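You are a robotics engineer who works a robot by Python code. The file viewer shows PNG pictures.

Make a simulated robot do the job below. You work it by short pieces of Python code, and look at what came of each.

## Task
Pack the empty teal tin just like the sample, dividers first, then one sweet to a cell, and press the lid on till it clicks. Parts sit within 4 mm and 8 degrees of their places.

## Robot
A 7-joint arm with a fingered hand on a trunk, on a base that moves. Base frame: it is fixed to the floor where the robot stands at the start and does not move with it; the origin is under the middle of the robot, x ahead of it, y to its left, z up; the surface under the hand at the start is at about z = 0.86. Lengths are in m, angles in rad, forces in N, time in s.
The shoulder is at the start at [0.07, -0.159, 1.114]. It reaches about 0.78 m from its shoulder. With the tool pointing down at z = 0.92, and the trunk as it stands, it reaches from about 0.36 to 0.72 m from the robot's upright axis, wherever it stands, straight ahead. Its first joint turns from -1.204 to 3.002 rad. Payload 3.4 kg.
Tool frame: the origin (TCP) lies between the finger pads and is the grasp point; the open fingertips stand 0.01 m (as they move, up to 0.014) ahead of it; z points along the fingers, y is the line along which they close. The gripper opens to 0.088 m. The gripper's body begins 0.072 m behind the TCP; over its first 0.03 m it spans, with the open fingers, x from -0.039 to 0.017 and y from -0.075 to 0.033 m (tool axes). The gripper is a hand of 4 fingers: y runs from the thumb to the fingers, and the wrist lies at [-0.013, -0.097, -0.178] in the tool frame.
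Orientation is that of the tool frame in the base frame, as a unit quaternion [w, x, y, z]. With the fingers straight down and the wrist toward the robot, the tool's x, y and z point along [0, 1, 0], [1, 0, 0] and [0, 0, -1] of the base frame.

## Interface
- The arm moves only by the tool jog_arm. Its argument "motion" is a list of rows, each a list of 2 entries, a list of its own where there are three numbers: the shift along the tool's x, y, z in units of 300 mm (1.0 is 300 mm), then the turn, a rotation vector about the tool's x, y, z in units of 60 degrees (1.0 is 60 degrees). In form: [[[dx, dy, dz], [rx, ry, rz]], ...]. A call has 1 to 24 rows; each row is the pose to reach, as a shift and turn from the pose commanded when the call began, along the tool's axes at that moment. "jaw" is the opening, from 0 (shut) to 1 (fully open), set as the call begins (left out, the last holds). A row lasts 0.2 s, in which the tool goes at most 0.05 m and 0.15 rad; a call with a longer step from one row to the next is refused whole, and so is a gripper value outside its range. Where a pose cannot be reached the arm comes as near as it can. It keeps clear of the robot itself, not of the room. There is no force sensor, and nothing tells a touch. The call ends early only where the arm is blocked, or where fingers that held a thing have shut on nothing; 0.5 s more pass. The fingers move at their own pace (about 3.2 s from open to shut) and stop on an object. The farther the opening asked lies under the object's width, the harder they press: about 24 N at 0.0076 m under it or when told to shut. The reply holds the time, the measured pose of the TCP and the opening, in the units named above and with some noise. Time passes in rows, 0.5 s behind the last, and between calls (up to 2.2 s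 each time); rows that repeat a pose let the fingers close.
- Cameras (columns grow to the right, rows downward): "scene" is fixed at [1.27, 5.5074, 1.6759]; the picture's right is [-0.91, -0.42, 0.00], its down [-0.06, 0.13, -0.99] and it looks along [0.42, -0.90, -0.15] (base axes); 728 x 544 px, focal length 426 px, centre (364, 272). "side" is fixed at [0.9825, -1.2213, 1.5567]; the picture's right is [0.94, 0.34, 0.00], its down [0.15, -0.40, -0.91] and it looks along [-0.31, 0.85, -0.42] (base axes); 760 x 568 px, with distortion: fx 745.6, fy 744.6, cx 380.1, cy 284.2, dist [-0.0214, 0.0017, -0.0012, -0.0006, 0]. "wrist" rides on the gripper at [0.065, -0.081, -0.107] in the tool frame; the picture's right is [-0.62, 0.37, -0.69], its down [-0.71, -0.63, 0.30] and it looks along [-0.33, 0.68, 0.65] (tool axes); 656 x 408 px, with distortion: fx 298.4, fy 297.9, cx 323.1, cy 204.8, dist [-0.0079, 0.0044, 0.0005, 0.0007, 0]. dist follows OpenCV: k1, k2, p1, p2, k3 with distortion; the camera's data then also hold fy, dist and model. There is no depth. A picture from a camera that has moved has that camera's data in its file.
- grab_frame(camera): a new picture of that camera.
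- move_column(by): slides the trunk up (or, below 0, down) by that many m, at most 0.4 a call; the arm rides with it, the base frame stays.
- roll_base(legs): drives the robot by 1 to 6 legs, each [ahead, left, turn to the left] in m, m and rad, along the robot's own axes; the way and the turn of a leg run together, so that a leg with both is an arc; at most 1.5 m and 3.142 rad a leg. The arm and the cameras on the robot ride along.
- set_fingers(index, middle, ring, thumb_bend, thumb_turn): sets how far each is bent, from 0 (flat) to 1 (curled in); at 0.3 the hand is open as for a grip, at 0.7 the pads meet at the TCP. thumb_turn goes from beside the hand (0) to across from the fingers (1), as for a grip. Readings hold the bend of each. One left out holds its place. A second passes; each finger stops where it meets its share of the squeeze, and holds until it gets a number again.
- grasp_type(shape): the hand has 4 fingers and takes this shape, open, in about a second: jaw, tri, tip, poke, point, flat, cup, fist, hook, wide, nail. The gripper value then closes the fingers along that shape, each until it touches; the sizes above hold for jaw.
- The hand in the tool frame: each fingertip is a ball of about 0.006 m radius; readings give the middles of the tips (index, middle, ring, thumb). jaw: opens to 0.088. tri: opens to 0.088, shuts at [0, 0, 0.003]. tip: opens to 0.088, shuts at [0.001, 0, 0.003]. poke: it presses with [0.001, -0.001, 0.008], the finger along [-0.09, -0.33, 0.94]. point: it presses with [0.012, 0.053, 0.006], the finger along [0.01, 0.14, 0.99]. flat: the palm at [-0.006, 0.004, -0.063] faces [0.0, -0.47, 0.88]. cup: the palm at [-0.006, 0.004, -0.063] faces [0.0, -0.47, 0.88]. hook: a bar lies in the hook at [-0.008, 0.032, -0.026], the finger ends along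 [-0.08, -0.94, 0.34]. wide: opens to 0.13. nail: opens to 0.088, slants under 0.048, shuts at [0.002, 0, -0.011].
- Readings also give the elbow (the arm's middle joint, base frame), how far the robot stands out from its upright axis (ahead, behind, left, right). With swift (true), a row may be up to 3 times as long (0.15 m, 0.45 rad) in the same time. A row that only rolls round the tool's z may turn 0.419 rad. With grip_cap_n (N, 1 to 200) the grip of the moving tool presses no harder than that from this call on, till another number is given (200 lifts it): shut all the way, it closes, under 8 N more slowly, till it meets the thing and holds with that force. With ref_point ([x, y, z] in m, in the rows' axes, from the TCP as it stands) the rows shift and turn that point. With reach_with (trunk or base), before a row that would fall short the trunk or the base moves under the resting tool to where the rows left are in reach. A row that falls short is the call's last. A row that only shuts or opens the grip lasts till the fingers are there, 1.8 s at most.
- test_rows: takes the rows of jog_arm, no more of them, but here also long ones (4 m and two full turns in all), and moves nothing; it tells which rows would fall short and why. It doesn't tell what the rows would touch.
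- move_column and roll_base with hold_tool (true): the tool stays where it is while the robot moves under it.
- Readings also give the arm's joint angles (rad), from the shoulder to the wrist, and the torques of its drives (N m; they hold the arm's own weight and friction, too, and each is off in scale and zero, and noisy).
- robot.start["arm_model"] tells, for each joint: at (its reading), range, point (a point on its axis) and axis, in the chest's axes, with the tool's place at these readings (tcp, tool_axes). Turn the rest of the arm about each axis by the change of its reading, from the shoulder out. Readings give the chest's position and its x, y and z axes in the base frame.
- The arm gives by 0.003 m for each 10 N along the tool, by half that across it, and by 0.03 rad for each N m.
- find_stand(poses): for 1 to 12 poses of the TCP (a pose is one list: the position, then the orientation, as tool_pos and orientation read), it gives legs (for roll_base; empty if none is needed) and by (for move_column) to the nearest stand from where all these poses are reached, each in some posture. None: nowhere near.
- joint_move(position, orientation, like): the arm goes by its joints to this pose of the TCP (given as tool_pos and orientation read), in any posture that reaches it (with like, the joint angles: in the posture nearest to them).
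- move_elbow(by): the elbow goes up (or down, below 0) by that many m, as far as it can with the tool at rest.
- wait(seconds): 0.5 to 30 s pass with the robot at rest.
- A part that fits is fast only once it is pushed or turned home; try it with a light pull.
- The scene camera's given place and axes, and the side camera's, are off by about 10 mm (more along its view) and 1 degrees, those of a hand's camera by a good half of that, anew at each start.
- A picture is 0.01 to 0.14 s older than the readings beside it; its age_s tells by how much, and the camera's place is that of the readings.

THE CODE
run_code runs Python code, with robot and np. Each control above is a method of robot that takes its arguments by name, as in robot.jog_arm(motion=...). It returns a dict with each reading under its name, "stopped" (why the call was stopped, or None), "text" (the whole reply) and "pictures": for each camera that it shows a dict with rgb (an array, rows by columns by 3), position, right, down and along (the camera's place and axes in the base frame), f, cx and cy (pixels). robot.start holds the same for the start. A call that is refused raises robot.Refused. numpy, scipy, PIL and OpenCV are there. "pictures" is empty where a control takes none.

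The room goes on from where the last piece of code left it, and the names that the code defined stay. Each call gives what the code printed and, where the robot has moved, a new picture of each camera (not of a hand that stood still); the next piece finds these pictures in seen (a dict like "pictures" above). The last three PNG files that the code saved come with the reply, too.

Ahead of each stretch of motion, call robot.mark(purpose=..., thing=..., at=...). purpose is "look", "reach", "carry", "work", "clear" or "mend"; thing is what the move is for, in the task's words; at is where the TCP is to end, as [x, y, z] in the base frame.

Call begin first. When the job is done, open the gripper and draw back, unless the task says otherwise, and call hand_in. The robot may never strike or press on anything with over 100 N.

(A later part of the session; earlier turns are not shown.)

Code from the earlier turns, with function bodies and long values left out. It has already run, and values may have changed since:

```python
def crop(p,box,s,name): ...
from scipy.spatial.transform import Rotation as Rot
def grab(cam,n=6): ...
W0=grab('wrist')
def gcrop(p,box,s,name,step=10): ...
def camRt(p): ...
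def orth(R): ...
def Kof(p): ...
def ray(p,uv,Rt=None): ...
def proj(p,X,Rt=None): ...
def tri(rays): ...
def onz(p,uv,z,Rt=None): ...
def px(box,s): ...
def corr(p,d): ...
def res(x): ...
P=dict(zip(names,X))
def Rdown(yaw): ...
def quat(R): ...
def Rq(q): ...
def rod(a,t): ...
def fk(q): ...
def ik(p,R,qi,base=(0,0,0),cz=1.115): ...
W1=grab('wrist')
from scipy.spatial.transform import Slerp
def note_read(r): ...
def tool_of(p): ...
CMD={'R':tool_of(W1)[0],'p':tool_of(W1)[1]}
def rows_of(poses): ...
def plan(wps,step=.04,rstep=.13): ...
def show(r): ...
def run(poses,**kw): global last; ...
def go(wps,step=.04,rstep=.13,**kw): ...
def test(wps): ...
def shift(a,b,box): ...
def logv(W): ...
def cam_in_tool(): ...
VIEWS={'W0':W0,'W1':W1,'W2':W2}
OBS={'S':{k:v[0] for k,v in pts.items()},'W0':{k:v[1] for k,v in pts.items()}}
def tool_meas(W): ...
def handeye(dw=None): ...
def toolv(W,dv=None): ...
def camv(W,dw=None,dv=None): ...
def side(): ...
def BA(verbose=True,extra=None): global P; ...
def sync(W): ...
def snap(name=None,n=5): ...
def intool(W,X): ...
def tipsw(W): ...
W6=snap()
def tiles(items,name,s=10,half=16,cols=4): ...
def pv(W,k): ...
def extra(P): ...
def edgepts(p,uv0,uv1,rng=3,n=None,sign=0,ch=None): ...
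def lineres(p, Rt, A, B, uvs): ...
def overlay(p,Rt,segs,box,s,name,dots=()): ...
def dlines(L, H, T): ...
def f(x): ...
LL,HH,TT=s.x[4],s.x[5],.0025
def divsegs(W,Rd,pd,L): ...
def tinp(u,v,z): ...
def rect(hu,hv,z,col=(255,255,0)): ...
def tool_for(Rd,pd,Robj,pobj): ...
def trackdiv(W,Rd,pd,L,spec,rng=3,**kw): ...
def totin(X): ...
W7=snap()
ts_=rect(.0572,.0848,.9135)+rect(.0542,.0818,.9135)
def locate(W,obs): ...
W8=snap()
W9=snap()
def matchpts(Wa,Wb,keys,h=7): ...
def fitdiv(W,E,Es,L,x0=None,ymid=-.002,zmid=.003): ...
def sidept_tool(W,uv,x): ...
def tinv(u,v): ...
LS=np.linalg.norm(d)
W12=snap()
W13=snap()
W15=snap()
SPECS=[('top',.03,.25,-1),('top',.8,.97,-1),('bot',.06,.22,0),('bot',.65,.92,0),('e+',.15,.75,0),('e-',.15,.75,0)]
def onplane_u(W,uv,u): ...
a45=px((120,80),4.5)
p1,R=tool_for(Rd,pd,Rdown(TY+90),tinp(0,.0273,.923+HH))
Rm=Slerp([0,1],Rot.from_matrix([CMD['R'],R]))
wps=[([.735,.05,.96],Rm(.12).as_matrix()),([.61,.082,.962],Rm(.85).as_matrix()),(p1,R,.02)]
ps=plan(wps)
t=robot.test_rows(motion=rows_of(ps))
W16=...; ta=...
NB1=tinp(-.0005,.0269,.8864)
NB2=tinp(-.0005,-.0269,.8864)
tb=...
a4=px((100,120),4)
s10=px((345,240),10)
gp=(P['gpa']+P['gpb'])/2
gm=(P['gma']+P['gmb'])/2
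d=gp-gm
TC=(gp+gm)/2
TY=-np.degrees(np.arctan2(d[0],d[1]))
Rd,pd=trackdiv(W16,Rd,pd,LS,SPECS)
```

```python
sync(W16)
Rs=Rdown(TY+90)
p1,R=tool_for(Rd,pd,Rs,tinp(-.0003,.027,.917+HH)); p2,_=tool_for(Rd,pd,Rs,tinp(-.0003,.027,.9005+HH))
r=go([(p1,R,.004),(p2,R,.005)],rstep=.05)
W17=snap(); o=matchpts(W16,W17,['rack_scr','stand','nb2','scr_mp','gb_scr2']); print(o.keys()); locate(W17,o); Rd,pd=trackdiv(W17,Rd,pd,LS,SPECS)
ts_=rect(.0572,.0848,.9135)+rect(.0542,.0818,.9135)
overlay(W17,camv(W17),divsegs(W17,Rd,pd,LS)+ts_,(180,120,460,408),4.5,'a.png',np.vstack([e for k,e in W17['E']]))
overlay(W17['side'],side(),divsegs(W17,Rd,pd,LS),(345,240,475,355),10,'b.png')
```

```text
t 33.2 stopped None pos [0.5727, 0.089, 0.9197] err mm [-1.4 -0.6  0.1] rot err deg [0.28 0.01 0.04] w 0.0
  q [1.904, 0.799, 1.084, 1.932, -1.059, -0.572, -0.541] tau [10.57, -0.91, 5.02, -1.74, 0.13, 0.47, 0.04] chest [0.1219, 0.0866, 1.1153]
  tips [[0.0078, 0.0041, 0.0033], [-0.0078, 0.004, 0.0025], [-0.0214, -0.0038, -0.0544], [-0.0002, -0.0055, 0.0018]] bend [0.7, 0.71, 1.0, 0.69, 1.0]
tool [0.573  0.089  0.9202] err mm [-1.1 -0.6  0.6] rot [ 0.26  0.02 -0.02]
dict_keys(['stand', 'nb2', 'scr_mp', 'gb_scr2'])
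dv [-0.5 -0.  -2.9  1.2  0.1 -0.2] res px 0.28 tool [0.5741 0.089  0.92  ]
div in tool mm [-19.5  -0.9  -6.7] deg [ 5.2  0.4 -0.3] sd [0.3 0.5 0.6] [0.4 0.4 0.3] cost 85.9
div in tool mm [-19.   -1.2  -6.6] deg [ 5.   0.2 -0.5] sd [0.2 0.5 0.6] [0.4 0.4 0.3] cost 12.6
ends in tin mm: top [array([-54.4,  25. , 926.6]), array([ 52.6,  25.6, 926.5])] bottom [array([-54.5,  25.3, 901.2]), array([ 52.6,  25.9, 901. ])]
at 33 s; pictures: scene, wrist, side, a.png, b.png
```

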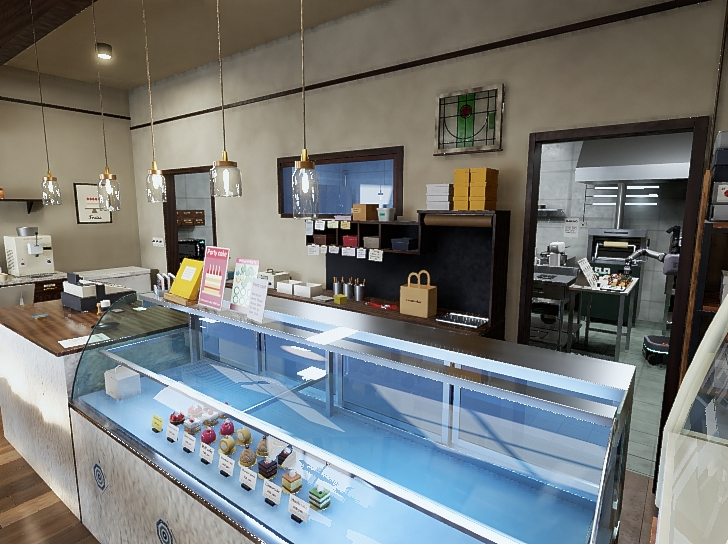

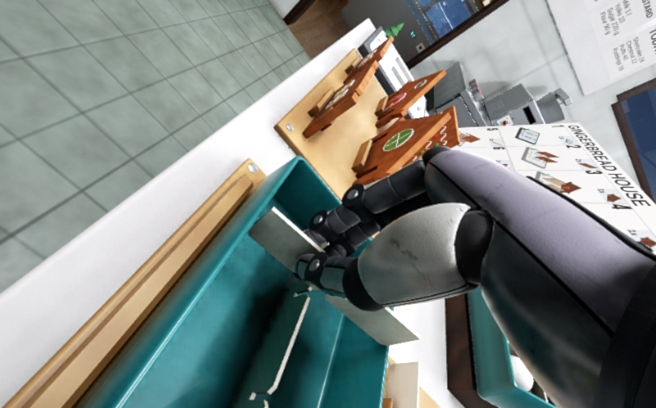

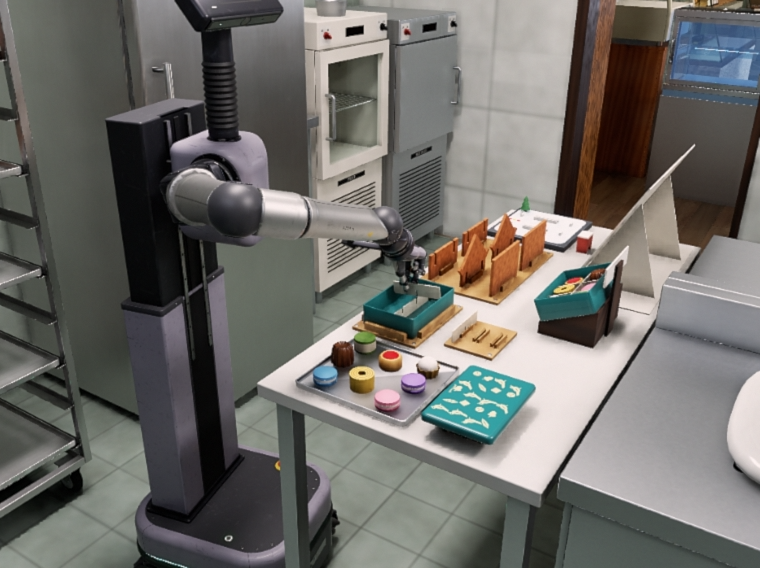

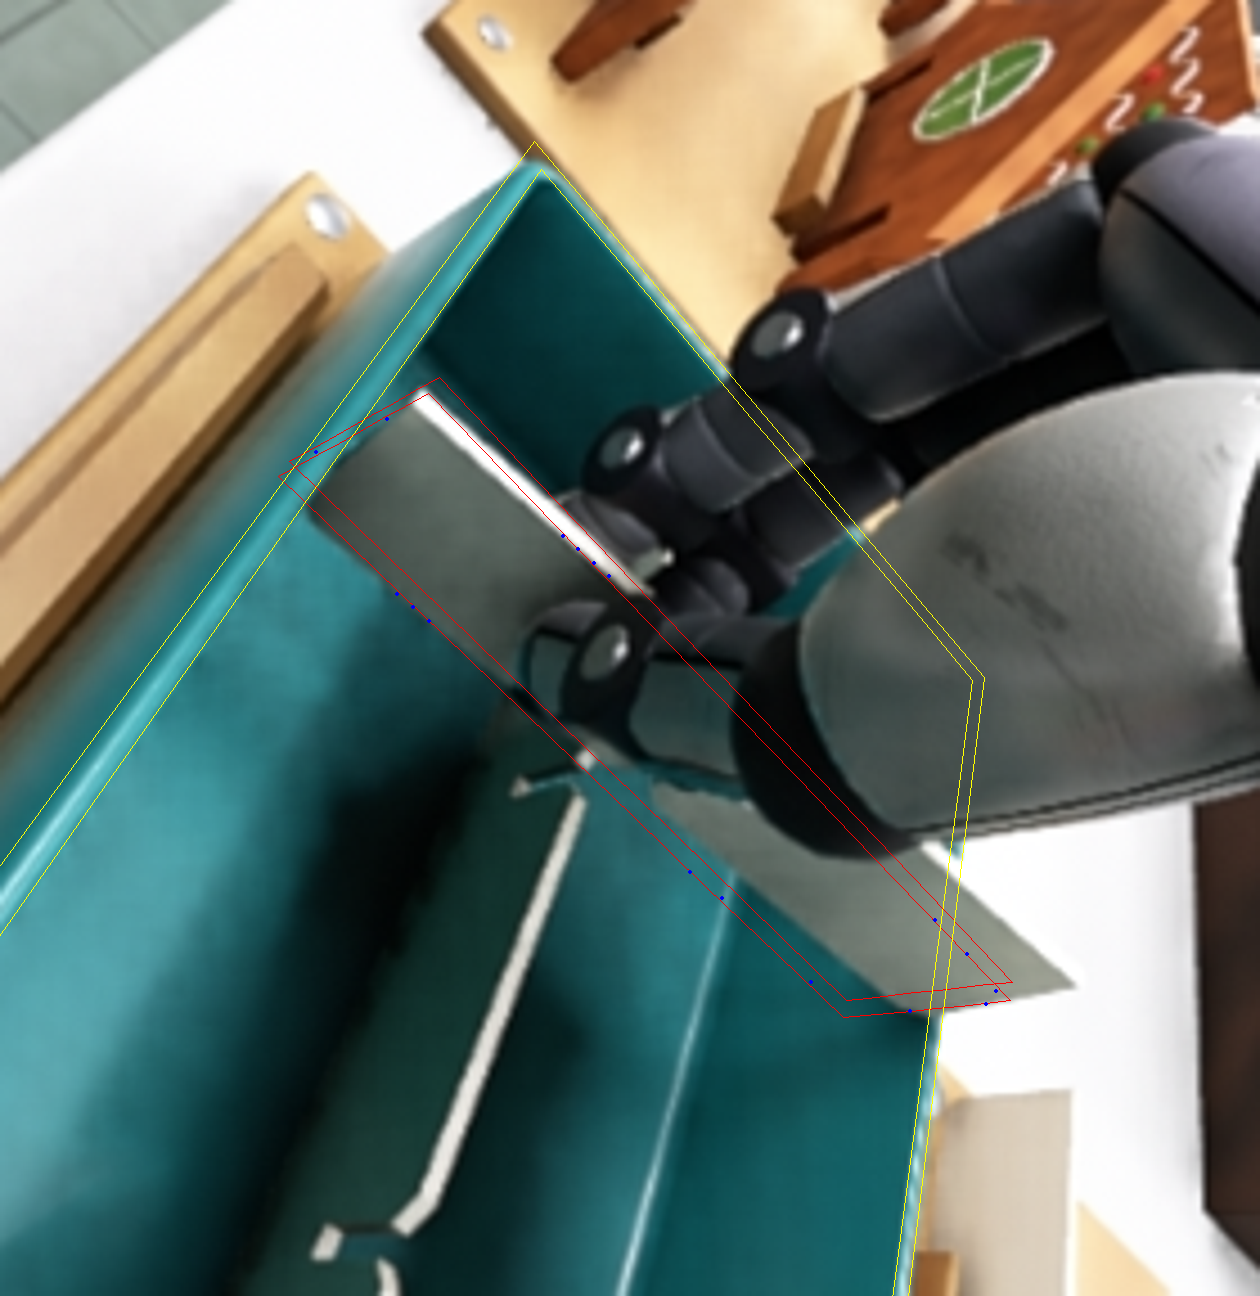

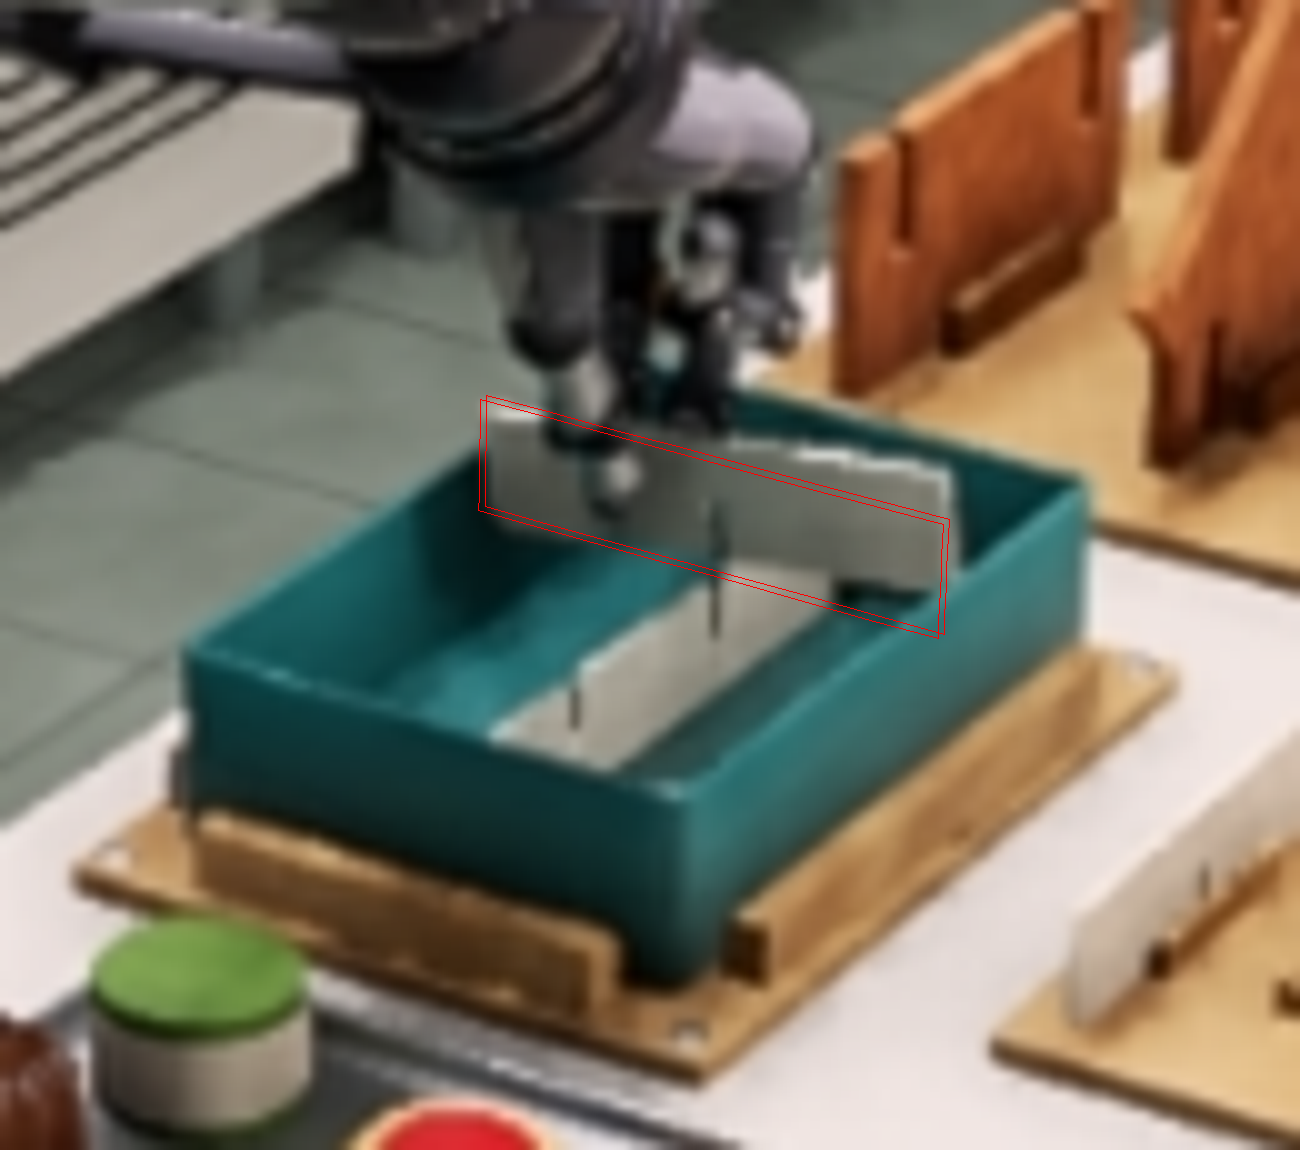

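```python
Rd0,pd0=Rot.from_rotvec(np.radians([5.6,.2,0])).as_matrix(),np.array([-.0198,0,-.0063])
Q=Rot.from_rotvec(np.radians(-8.5)*Rd0[:,1]).as_matrix(); c0=np.array([0,0,.003])
Rd,pd=trackdiv(W17,Q@Rd0,c0+Q@(pd0-c0),LS,SPECS,rng=4)
# rim fit
def rimlines(x):
    uc,vc,hu,hv,w,z=x
    L={}
    for n,s in (('+',1),('-',-1)):
        L['ui'+n]=(tinp(uc+s*hu,-.075,z),tinp(uc+s*hu,.075,z)); L['uo'+n]=(tinp(uc+s*(hu+w),-.075,z),tinp(uc+s*(hu+w),.075,z))
        L['vi'+n]=(tinp(-.047,vc+s*hv,z),tinp(.047,vc+s*hv,z)); L['vo'+n]=(tinp(-.047,vc+s*(hv+w),z),tinp(.047,vc+s*(hv+w),z))
    return L
x0=[0,0,.0542,.0818,.003,.9135]; L0=rimlines(x0); RE=[]
for W,sp in ((W0,[('uo+',0,1),('ui-',0,.35),('vo+',.45,1),('vi-',0,1),('vi+',.45,1),('ui+',0,1)]),(W1,[('uo+',0,1),('vo+',.7,1),('ui+',0,1),('vi+',.7,1)]),(W6,[('uo+',.5,1),('ui-',.45,1),('vo+',0,.5),('vo-',.25,.55)]),(W12,[('uo+',.5,1),('ui-',.5,1),('vo+',0,1),('vo-',.3,.7)]),(W16,[('uo+',.45,.62),('ui-',.4,1),('vo+',0,.25)]),(W17,[('uo+',.42,.6),('ui-',.38,.65),('vo+',0,.25)])):
    for k,f0,f1 in sp:
        A,B=L0[k]; uv=proj(W,np.array([A+(B-A)*f for f in (f0,f1)]),camv(W)); e=edgepts(W,uv[0],uv[1],2)
        if len(e)>2:
            RE.append((W,k,e)); T_=np.array([totin(onz(W,u,.9135,camv(W))) for u in e]); print(k,np.round(np.median(T_[:,0 if k[0]=='u' else 1])*1000,1),end='; ')
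    print()
overlay(W17,camv(W17),divsegs(W17,Rd,pd,LS),(230,180,440,380),6,'a.png',np.vstack([e for k,e in W17['E']]))
overlay(W17['side'],side(),divsegs(W17,Rd,pd,LS),(375,260,465,330),14,'b.png')
```

```text
div in tool mm [-18.4   1.5  -7.1] deg [ 6.  -9.6  1.6] sd [0.2 0.4 0.5] [0.4 0.5 0.4] cost 41.33
div in tool mm [-19.    0.3  -8.7] deg [ 5.5 -7.2 -0.2] sd [2.  0.7 0.7] [0.5 1.1 0.8] cost 0.6
ends in tin mm: top [array([-53.9,  26.9, 921.9]), array([ 52.2,  26.2, 935.7])] bottom [array([-50.7,  27. , 896.7]), array([ 55.5,  26.3, 910.5])]
uo+ 55.2; ui- -55.0; vo+ 84.4; vi- -82.8; ui+ 55.1; 
uo+ 57.0; ui+ 54.6; vi+ 82.7; 
uo+ 56.2; ui- -54.6; vo- -85.2; 
uo+ 56.1; ui- -54.6; vo+ 85.2; vo- -85.6; 
uo+ 56.6; ui- -54.8; vo+ 83.5; 
uo+ 57.0; ui- -54.5; vo+ 82.8;
at 33 s; pictures: a.png, b.png
```

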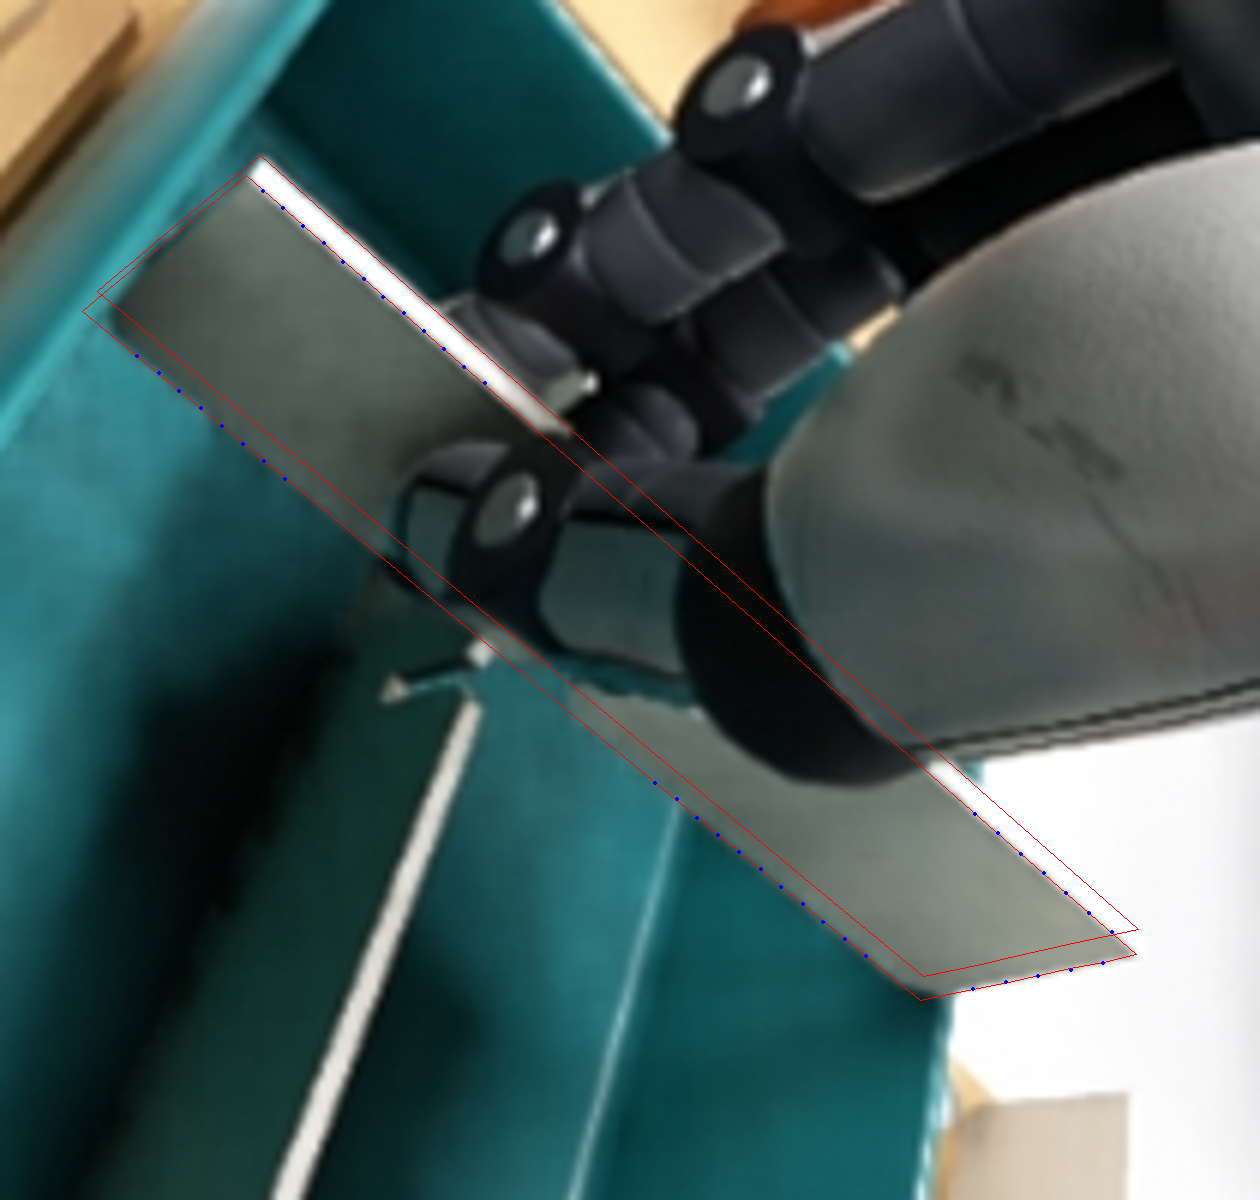

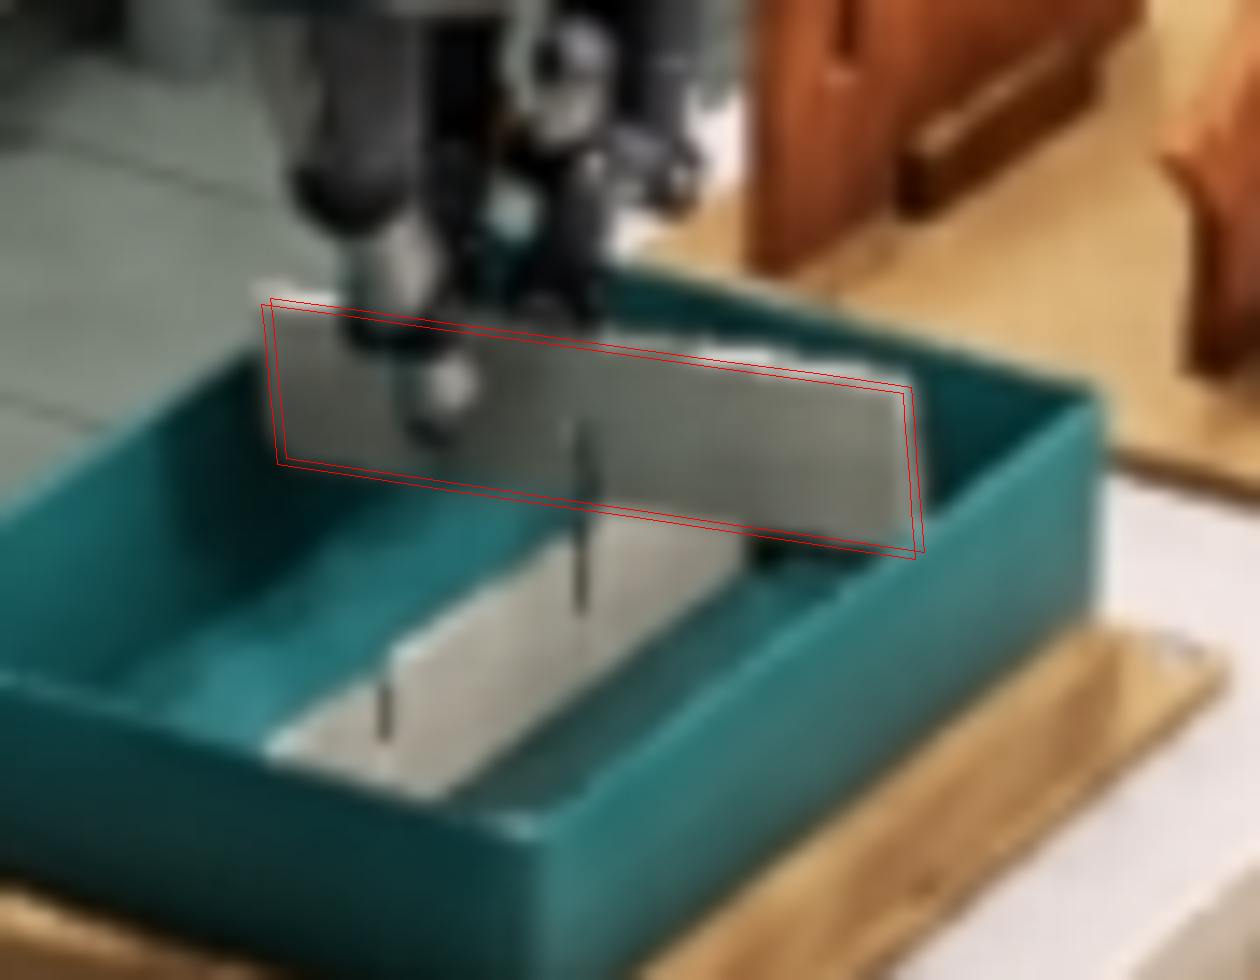

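```python
sync(W17)
def Rtilt(R,ax,deg): return R@Rot.from_rotvec(np.radians(deg)*np.eye(3)[ax]).as_matrix()
def by_bottom(Robj,pb): return tool_for(Rd,pd,Robj,pb-Robj@[0,0,HH])
Ro=Rtilt(Rs,1,-1.5)
p1,R1=by_bottom(Ro,tinp(-.0011,.0269,.9098))
print([totin(R1@(Rd@[s*LS/2,0,HH]+pd)+p1) for s in (1,-1)])
robot.mark(purpose='mend',thing='short divider',at=p1.tolist())
r=go([(p1,R1,.003)],rstep=.03)
W18=snap(); o=matchpts(W16,W18,['rack_scr','stand','nb2','scr_mp','gb_scr2']); print(o.keys()); locate(W18,o); Rd,pd=trackdiv(W18,Rd,pd,LS,SPECS)
overlay(W18,camv(W18),divsegs(W18,Rd,pd,LS)+ts_,(230,180,440,380),6,'a.png',np.vstack([e for k,e in W18['E']]))
overlay(W18['side'],side(),divsegs(W18,Rd,pd,LS)+ts_,(375,260,465,330),14,'b.png')
```

```text
[array([-0.0546,  0.0269,  0.9084]), array([0.0524, 0.0269, 0.9112])]
t 34.4 stopped None pos [0.5728, 0.0901, 0.9288] err mm [0.3 0.5 0.3] rot err deg [-0.16  0.06  0.03] w 0.0
  q [1.871, 0.785, 1.143, 1.859, -0.932, -0.679, -0.595] tau [10.93, -1.63, 5.73, -2.27, 0.35, 0.27, 0.02] chest [0.1221, 0.0866, 1.1153]
  tips [[0.0078, 0.0041, 0.0033], [-0.0078, 0.004, 0.0025], [-0.0214, -0.0038, -0.0544], [-0.0002, -0.0055, 0.0018]] bend [0.7, 0.71, 1.0, 0.69, 1.0]
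tool [0.5727 0.0897 0.9286] err mm [0.2 0.1 0.1] rot [-0.2  -0.02  0.01]
dict_keys(['rack_scr', 'stand', 'nb2', 'scr_mp', 'gb_scr2'])
dv [-0.9 -1.8 -1.2  1.   0.5  0.4] res px 0.66 tool [0.5737 0.0903 0.9289]
div in tool mm [-18.3  -0.6 -10.2] deg [ 3.5 -6.7 -0.3] sd [0.2 0.5 0.6] [0.4 0.5 0.4] cost 53.45
div in tool mm [-18.5   0.   -9.8] deg [ 4.3 -7.   0. ] sd [0.2 0.4 0.6] [0.4 0.5 0.4] cost 18.24
ends in tin mm: top [array([-54.7,  27.7, 935.6]), array([ 52.3,  27.1, 938.2])] bottom [array([-54.1,  28.1, 910.2]), array([ 53. ,  27.6, 912.8])]
at 34 s; pictures: scene, wrist, side, a.png, b.png
```

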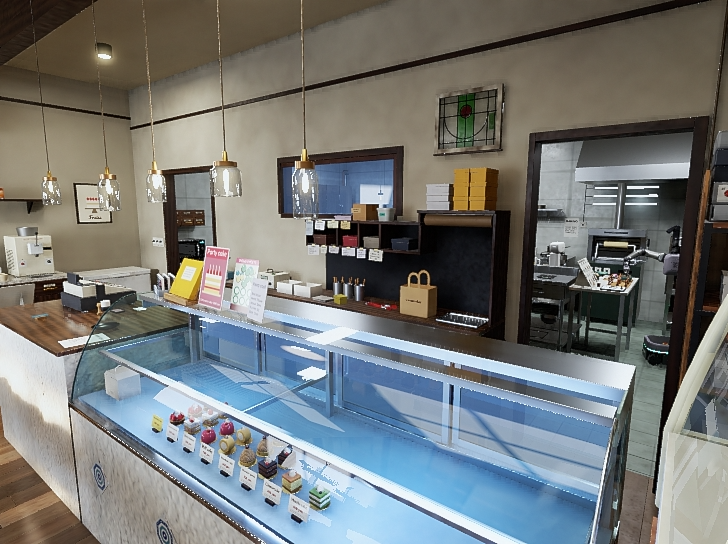

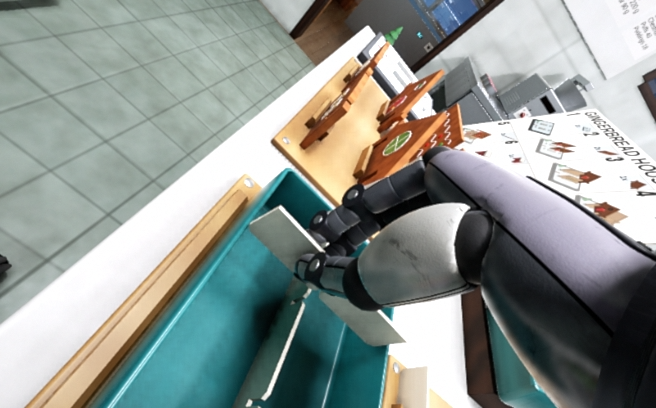

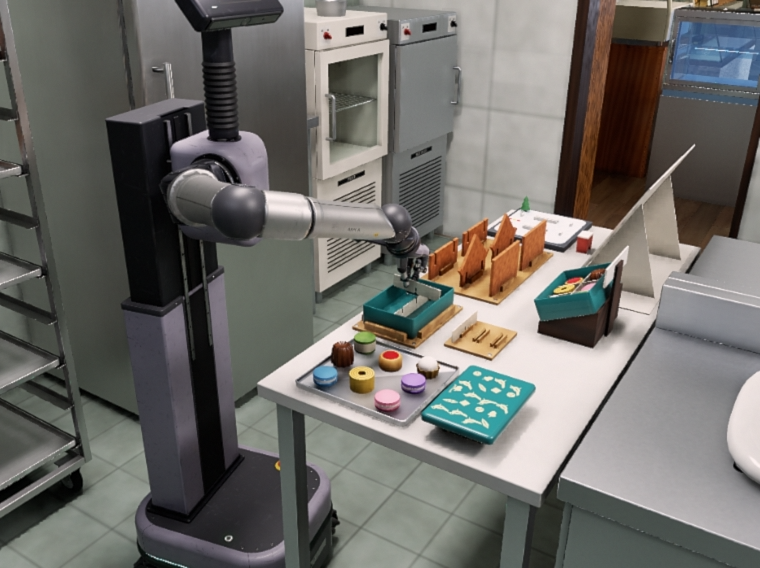

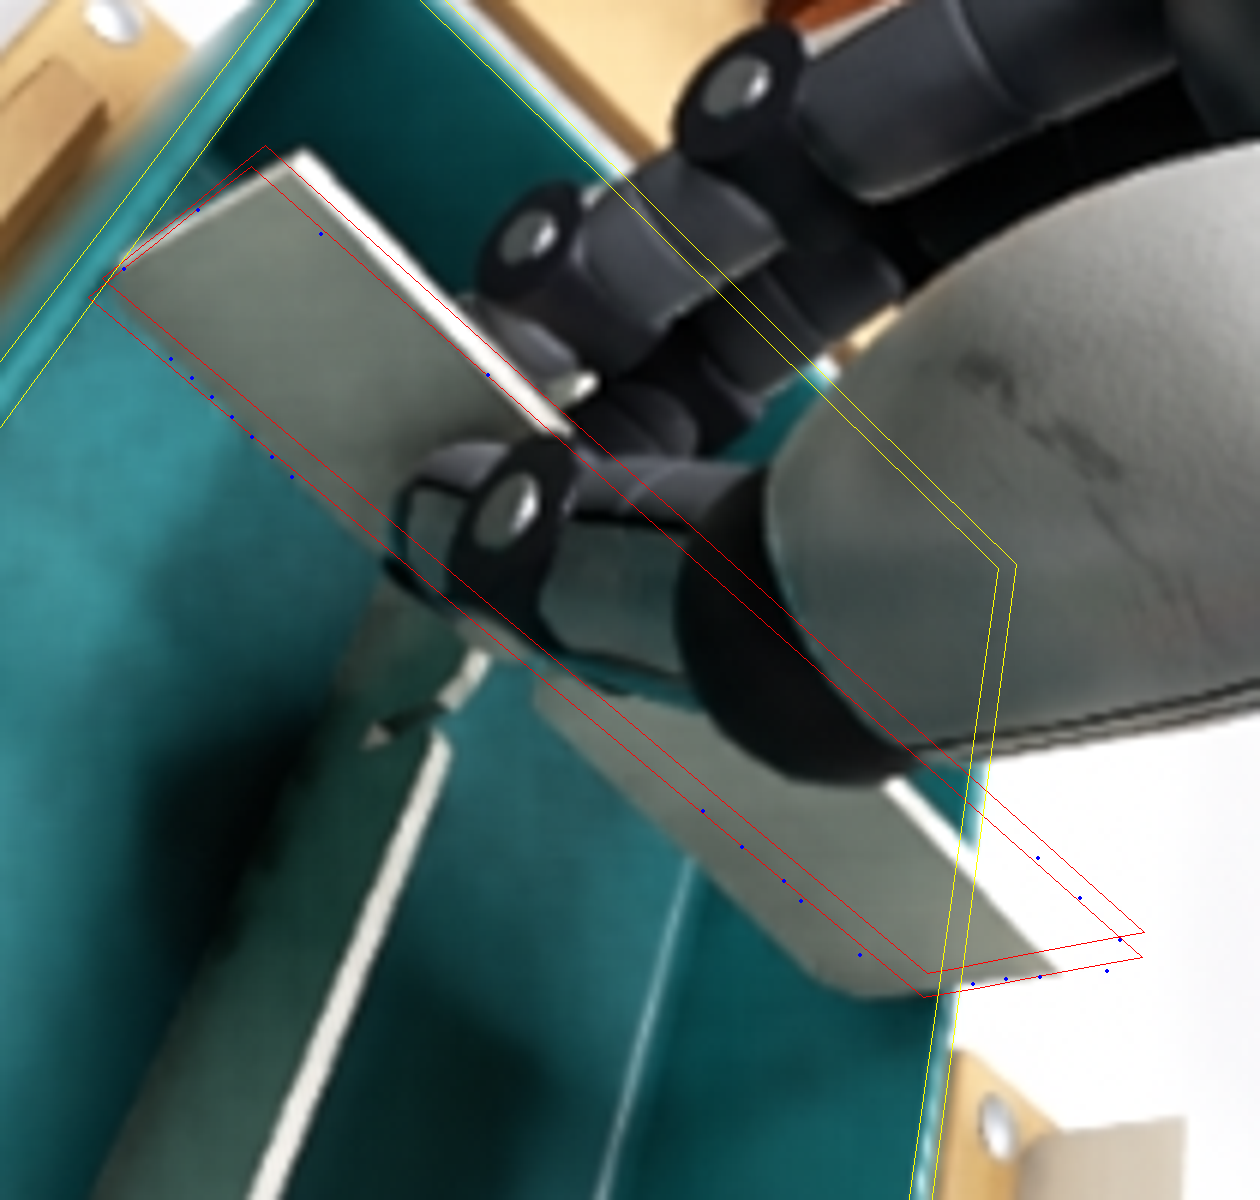

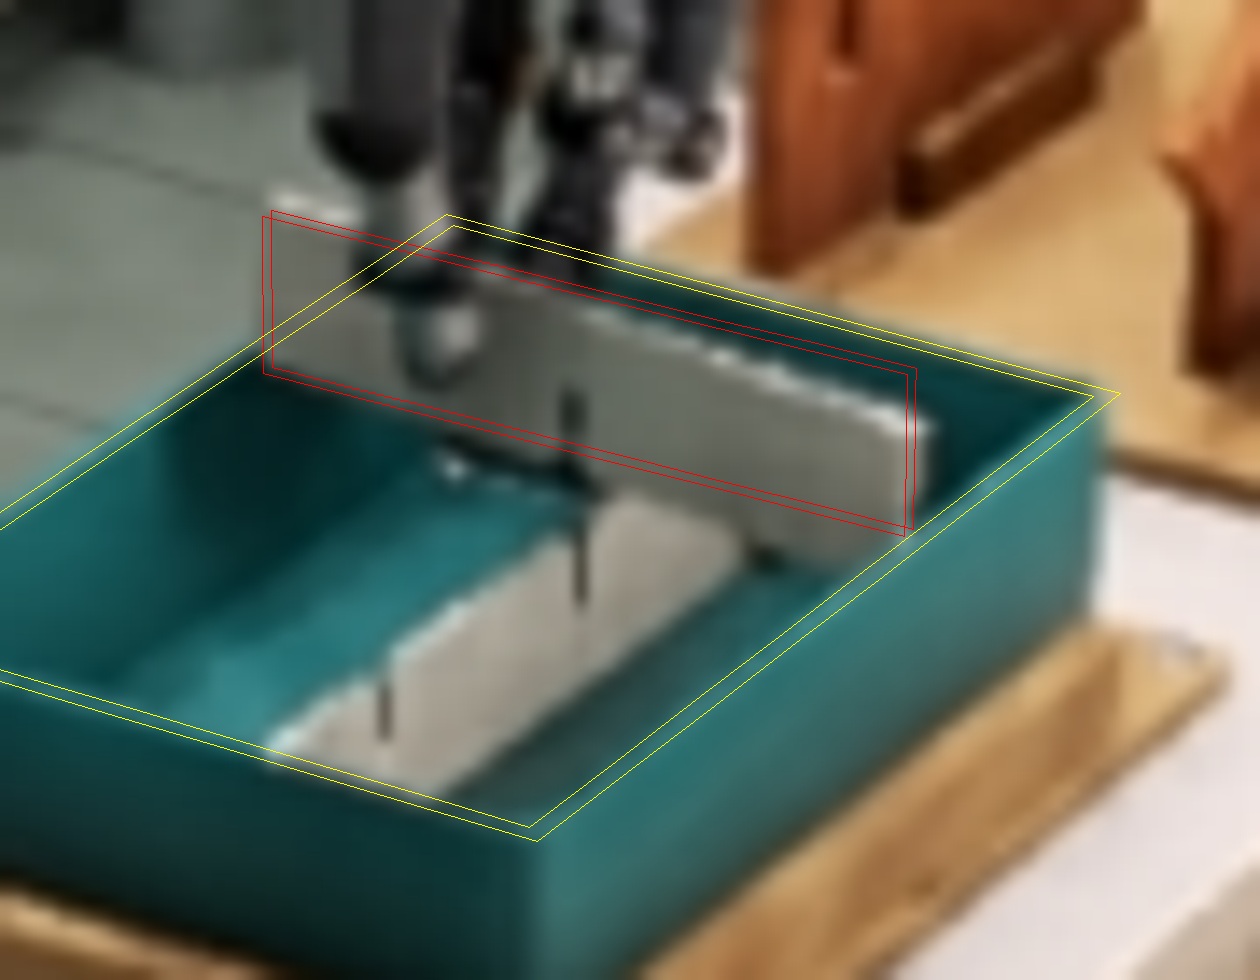

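```python
Rd,pd=trackdiv(W18,Rd0,pd0,LS,SPECS)
overlay(W18,camv(W18),divsegs(W18,Rd,pd,LS)+ts_,(230,180,440,380),6,'a.png',np.vstack([e for k,e in W18['E']]))
overlay(W18['side'],side(),divsegs(W18,Rd,pd,LS)+ts_,(375,260,465,330),14,'b.png')
tiles([(W,(265,222),'') for W in (W15,W16,W18)]+[(W,(382,335),'') for W in (W15,W16,W18)],'c.png',9,26,3);
```

```text
div in tool mm [-19.8   0.1  -6.4] deg [ 5.8 -0.7  0.3] sd [0.2 0.5 0.6] [0.4 0.4 0.3] cost 0.51
div in tool mm [-19.8   0.   -6.5] deg [ 5.8 -0.7  0.3] sd [0.2 0.5 0.6] [0.4 0.4 0.3] cost 0.72
ends in tin mm: top [array([-53.6,  27.9, 938. ]), array([ 53.1,  27.6, 928.9])] bottom [array([-55.8,  27.7, 912.7]), array([ 50.9,  27.4, 903.6])]
at 34 s; pictures: a.png, b.png, c.png
```

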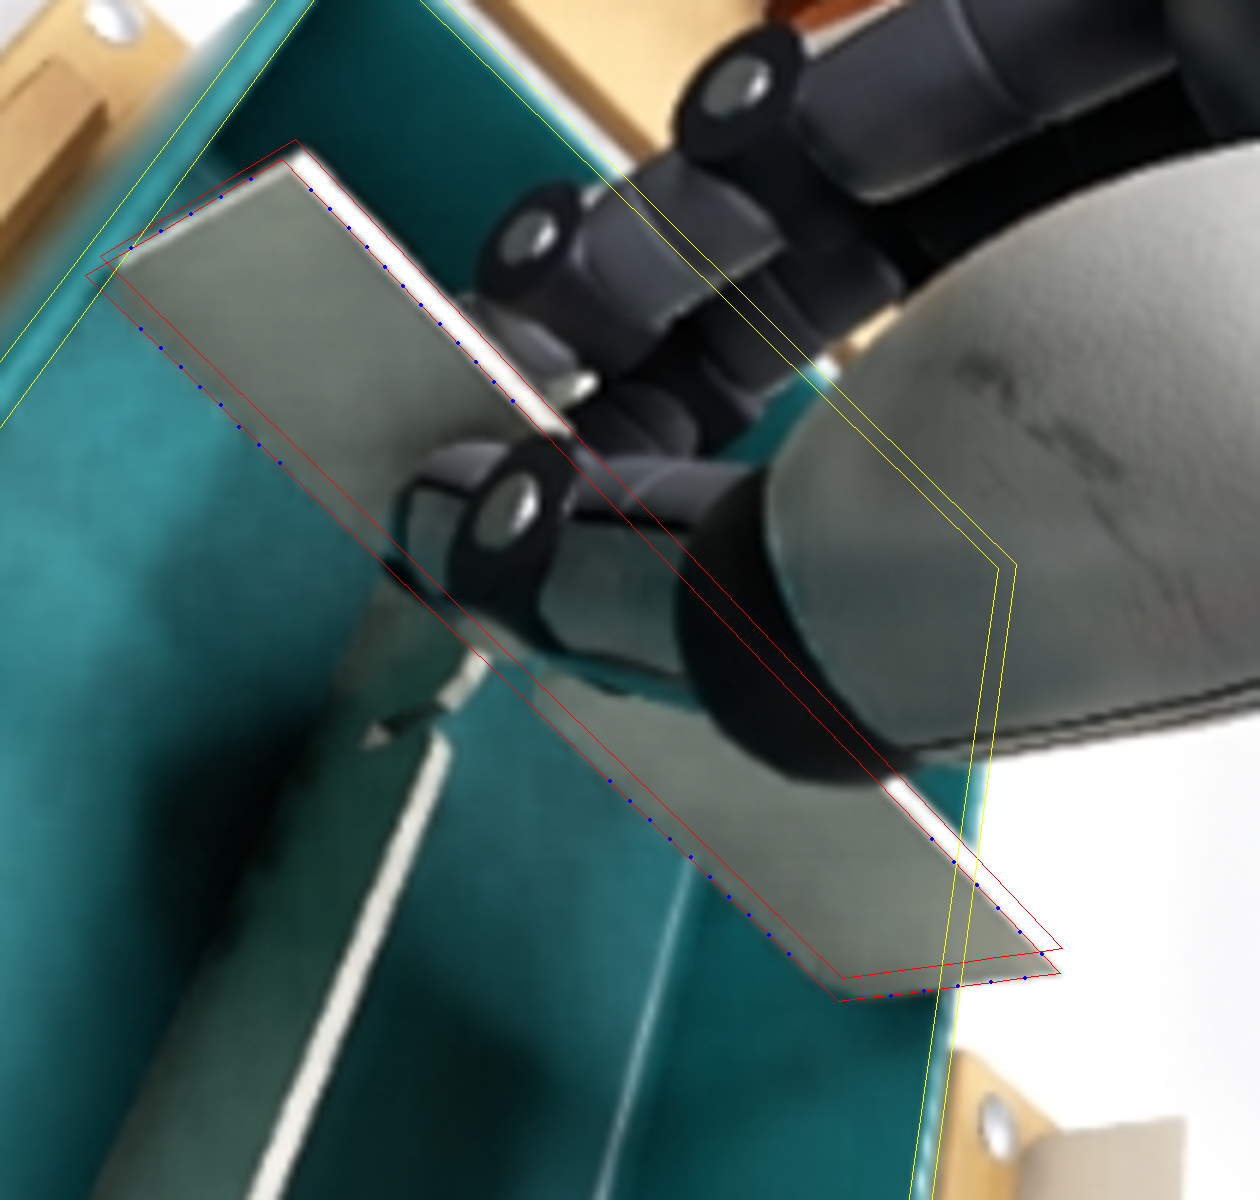

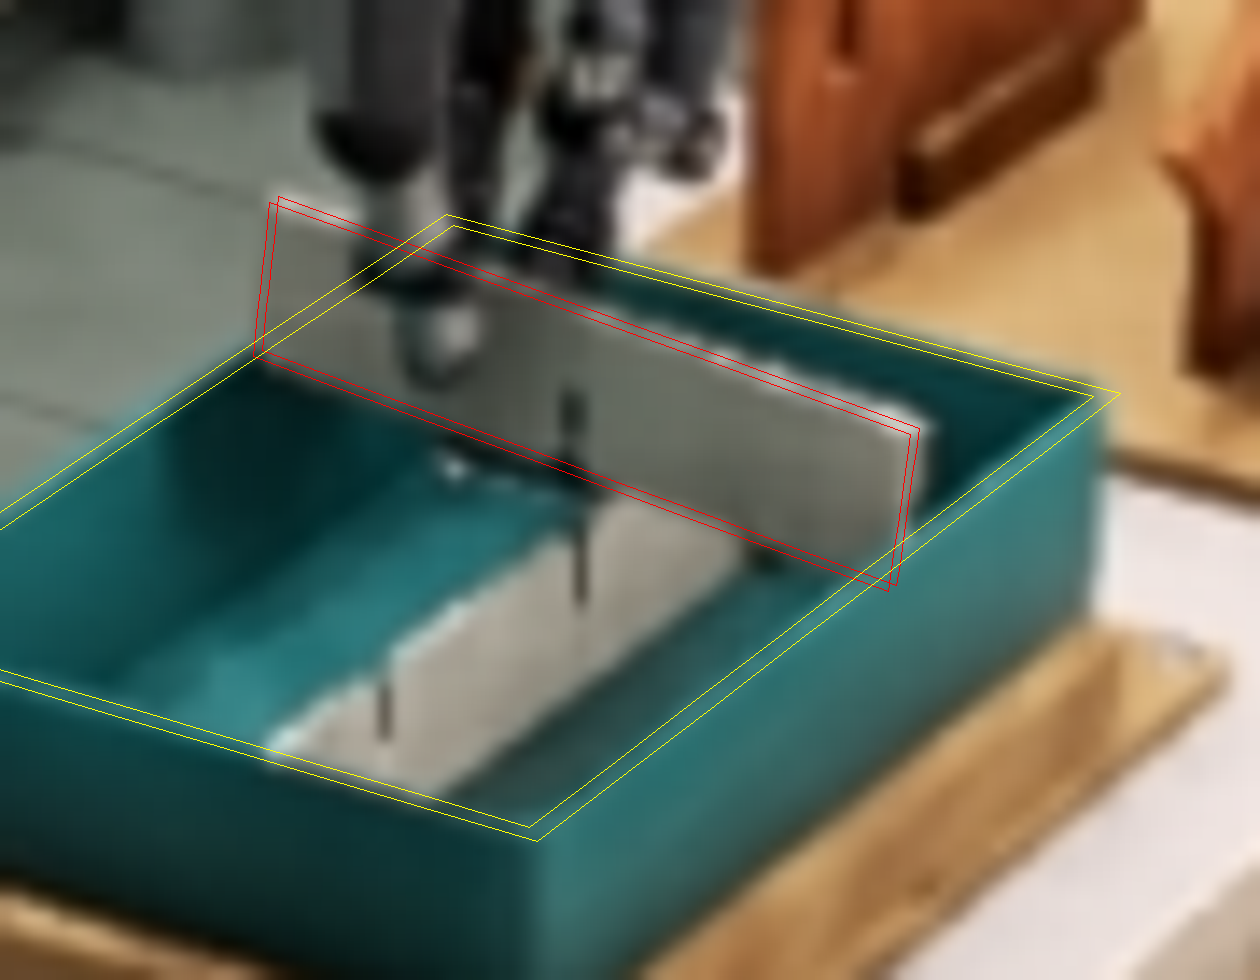

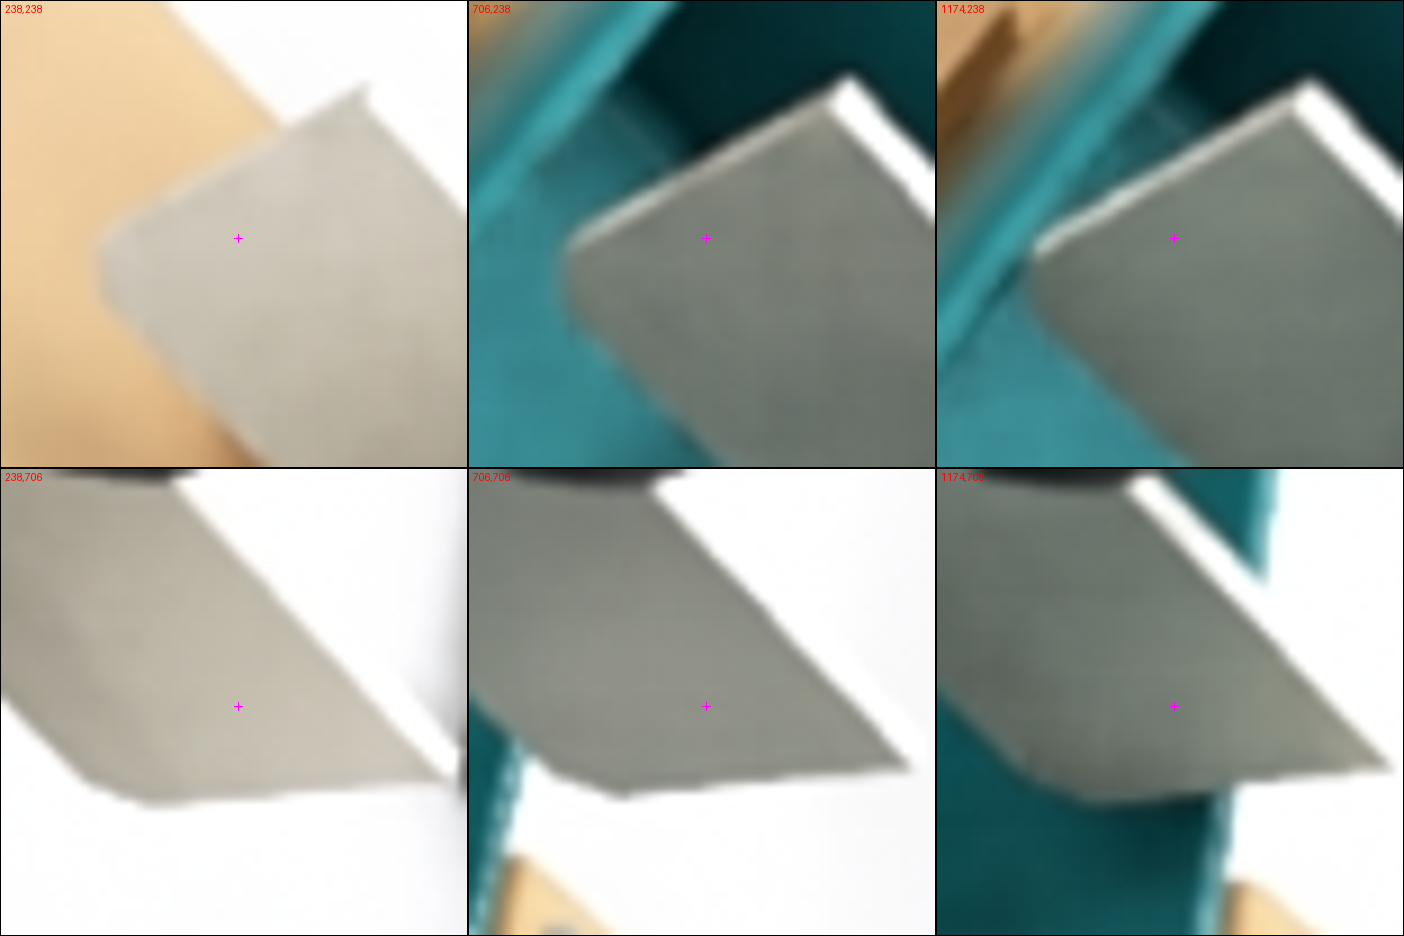

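```python
SPECS=[('top',.03,.25,-1),('topf',.03,.15,0),('top',.8,.97,-1),('bot',.06,.22,0),('bot',.65,.92,0),('e+f',.15,.75,0),('e-',.15,.75,0)]
Rd0,pd0=trackdiv(W16,Rd0,pd0,LS,SPECS,rng=2)
Rd,pd=trackdiv(W18,Rd0,pd0,LS,SPECS,rng=2)
sync(W18)
def by_rim(Robj,u,v,zb):
    # centre line crosses rim height at (u,v); bottom centre at height zb
    zax=Robj[:,2]; pb=tinp(u,v,.9135)+zax*((zb-.9135)/zax[2]); return by_bottom(Robj,pb)
Rd,pd=orth(Rd+Rd0),(pd+pd0)/2
wp=[by_rim(Rtilt(Rs,1,t),-.0003,.027,z) for t,z in ((5,.9082),(4,.907),(3,.9055),(2,.904),(1,.9025),(0,.901))]
for p_,R_ in wp: print([np.round(totin(R_@(Rd@[s*LS/2,0,HH]+pd)+p_)*1000,1) for s in (1,-1)])
r=run(wp)
W19=snap(); o=matchpts(W17,W19,W17['obs']); print(o.keys()); locate(W19,o); Rd,pd=trackdiv(W19,Rd,pd,LS,SPECS)
overlay(W19,camv(W19),divsegs(W19,Rd,pd,LS)+ts_,(230,180,440,380),6,'a.png',np.vstack([e for k,e in W19['E']]))
overlay(W19['side'],side(),divsegs(W19,Rd,pd,LS),(375,260,465,330),14,'b.png')
```

```text
div in tool mm [-20.7   0.2  -6. ] deg [ 5.8  0.6 -0.3] sd [0.2 0.5 0.5] [0.4 0.4 0.3] cost 0.61
div in tool mm [-20.7   0.2  -6. ] deg [ 5.8  0.6 -0.3] sd [0.2 0.5 0.5] [0.4 0.4 0.3] cost 0.72
ends in tin mm: top [array([-53.1,  25.9, 947.6]), array([ 53.9,  28. , 946.6])] bottom [array([-53.4,  25.3, 922.2]), array([ 53.7,  27.4, 921.2])]
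div in tool mm [-20.7   0.3  -6.2] deg [ 5.9 -0.3 -0. ] sd [0.2 0.5 0.5] [0.4 0.4 0.3] cost 0.66
div in tool mm [-20.6   0.3  -6.2] deg [ 5.9 -0.3 -0. ] sd [0.2 0.5 0.5] [0.4 0.4 0.3] cost 0.67
ends in tin mm: top [array([-52.7,  27.9, 938. ]), array([ 53.9,  28.1, 928.2])] bottom [array([-55. ,  27.7, 912.7]), array([ 51.6,  27.9, 902.9])]
[array([-54.1,  27. , 912.9]), array([ 52.6,  27. , 903.5])]
[array([-54.2,  27. , 910.7]), array([ 52.6,  27. , 903.3])]
[array([-54.2,  27. , 908.3]), array([ 52.7,  27. , 902.7])]
[array([-54.1,  27. , 905.9]), array([ 52.9,  27. , 902.1])]
[array([-54. ,  27. , 903.4]), array([ 53. ,  27. , 901.6])]
[array([-53.8,  27. , 901. ]), array([ 53.2,  27. , 901. ])]
t 36.2 stopped None pos [0.571, 0.0876, 0.9214] err mm [-2.2 -2.   1.1] rot err deg [ 0.44  0.29 -0.  ] w 0.0
  q [1.911, 0.806, 1.075, 1.941, -1.051, -0.564, -0.546] tau [11.46, -1.68, 5.3, -1.74, 0.18, 0.43, 0.03] chest [0.1221, 0.0865, 1.1153]
  tips [[0.0078, 0.0041, 0.0033], [-0.0078, 0.004, 0.0025], [-0.0214, -0.0038, -0.0544], [-0.0002, -0.0055, 0.0018]] bend [0.7, 0.71, 1.0, 0.69, 1.0]
tool [0.571  0.0879 0.9209] err mm [-2.2 -1.6  0.6] rot [ 0.39  0.17 -0.01]
dict_keys(['stand', 'nb2', 'scr_mp', 'gb_scr2'])
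dv [-2.2  0.  -0.5  1.4  0.2 -0.3] res px 0.32 tool [0.5724 0.0882 0.9205]
div in tool mm [-20.6   0.3  -6.2] deg [ 5.7  0.7 -1.2] sd [0.2 0.5 0.6] [0.4 0.4 0.3] cost 3.02
div in tool mm [-20.7   0.4  -6.1] deg [ 5.8  0.7 -1.2] sd [0.2 0.5 0.6] [0.4 0.4 0.3] cost 1.55
ends in tin mm: top [array([-54.3,  24.6, 927.3]), array([ 52.8,  26.5, 926. ])] bottom [array([-54.5,  24.7, 901.9]), array([ 52.5,  26.6, 900.6])]
at 36 s; pictures: scene, wrist, side, a.png, b.png
```

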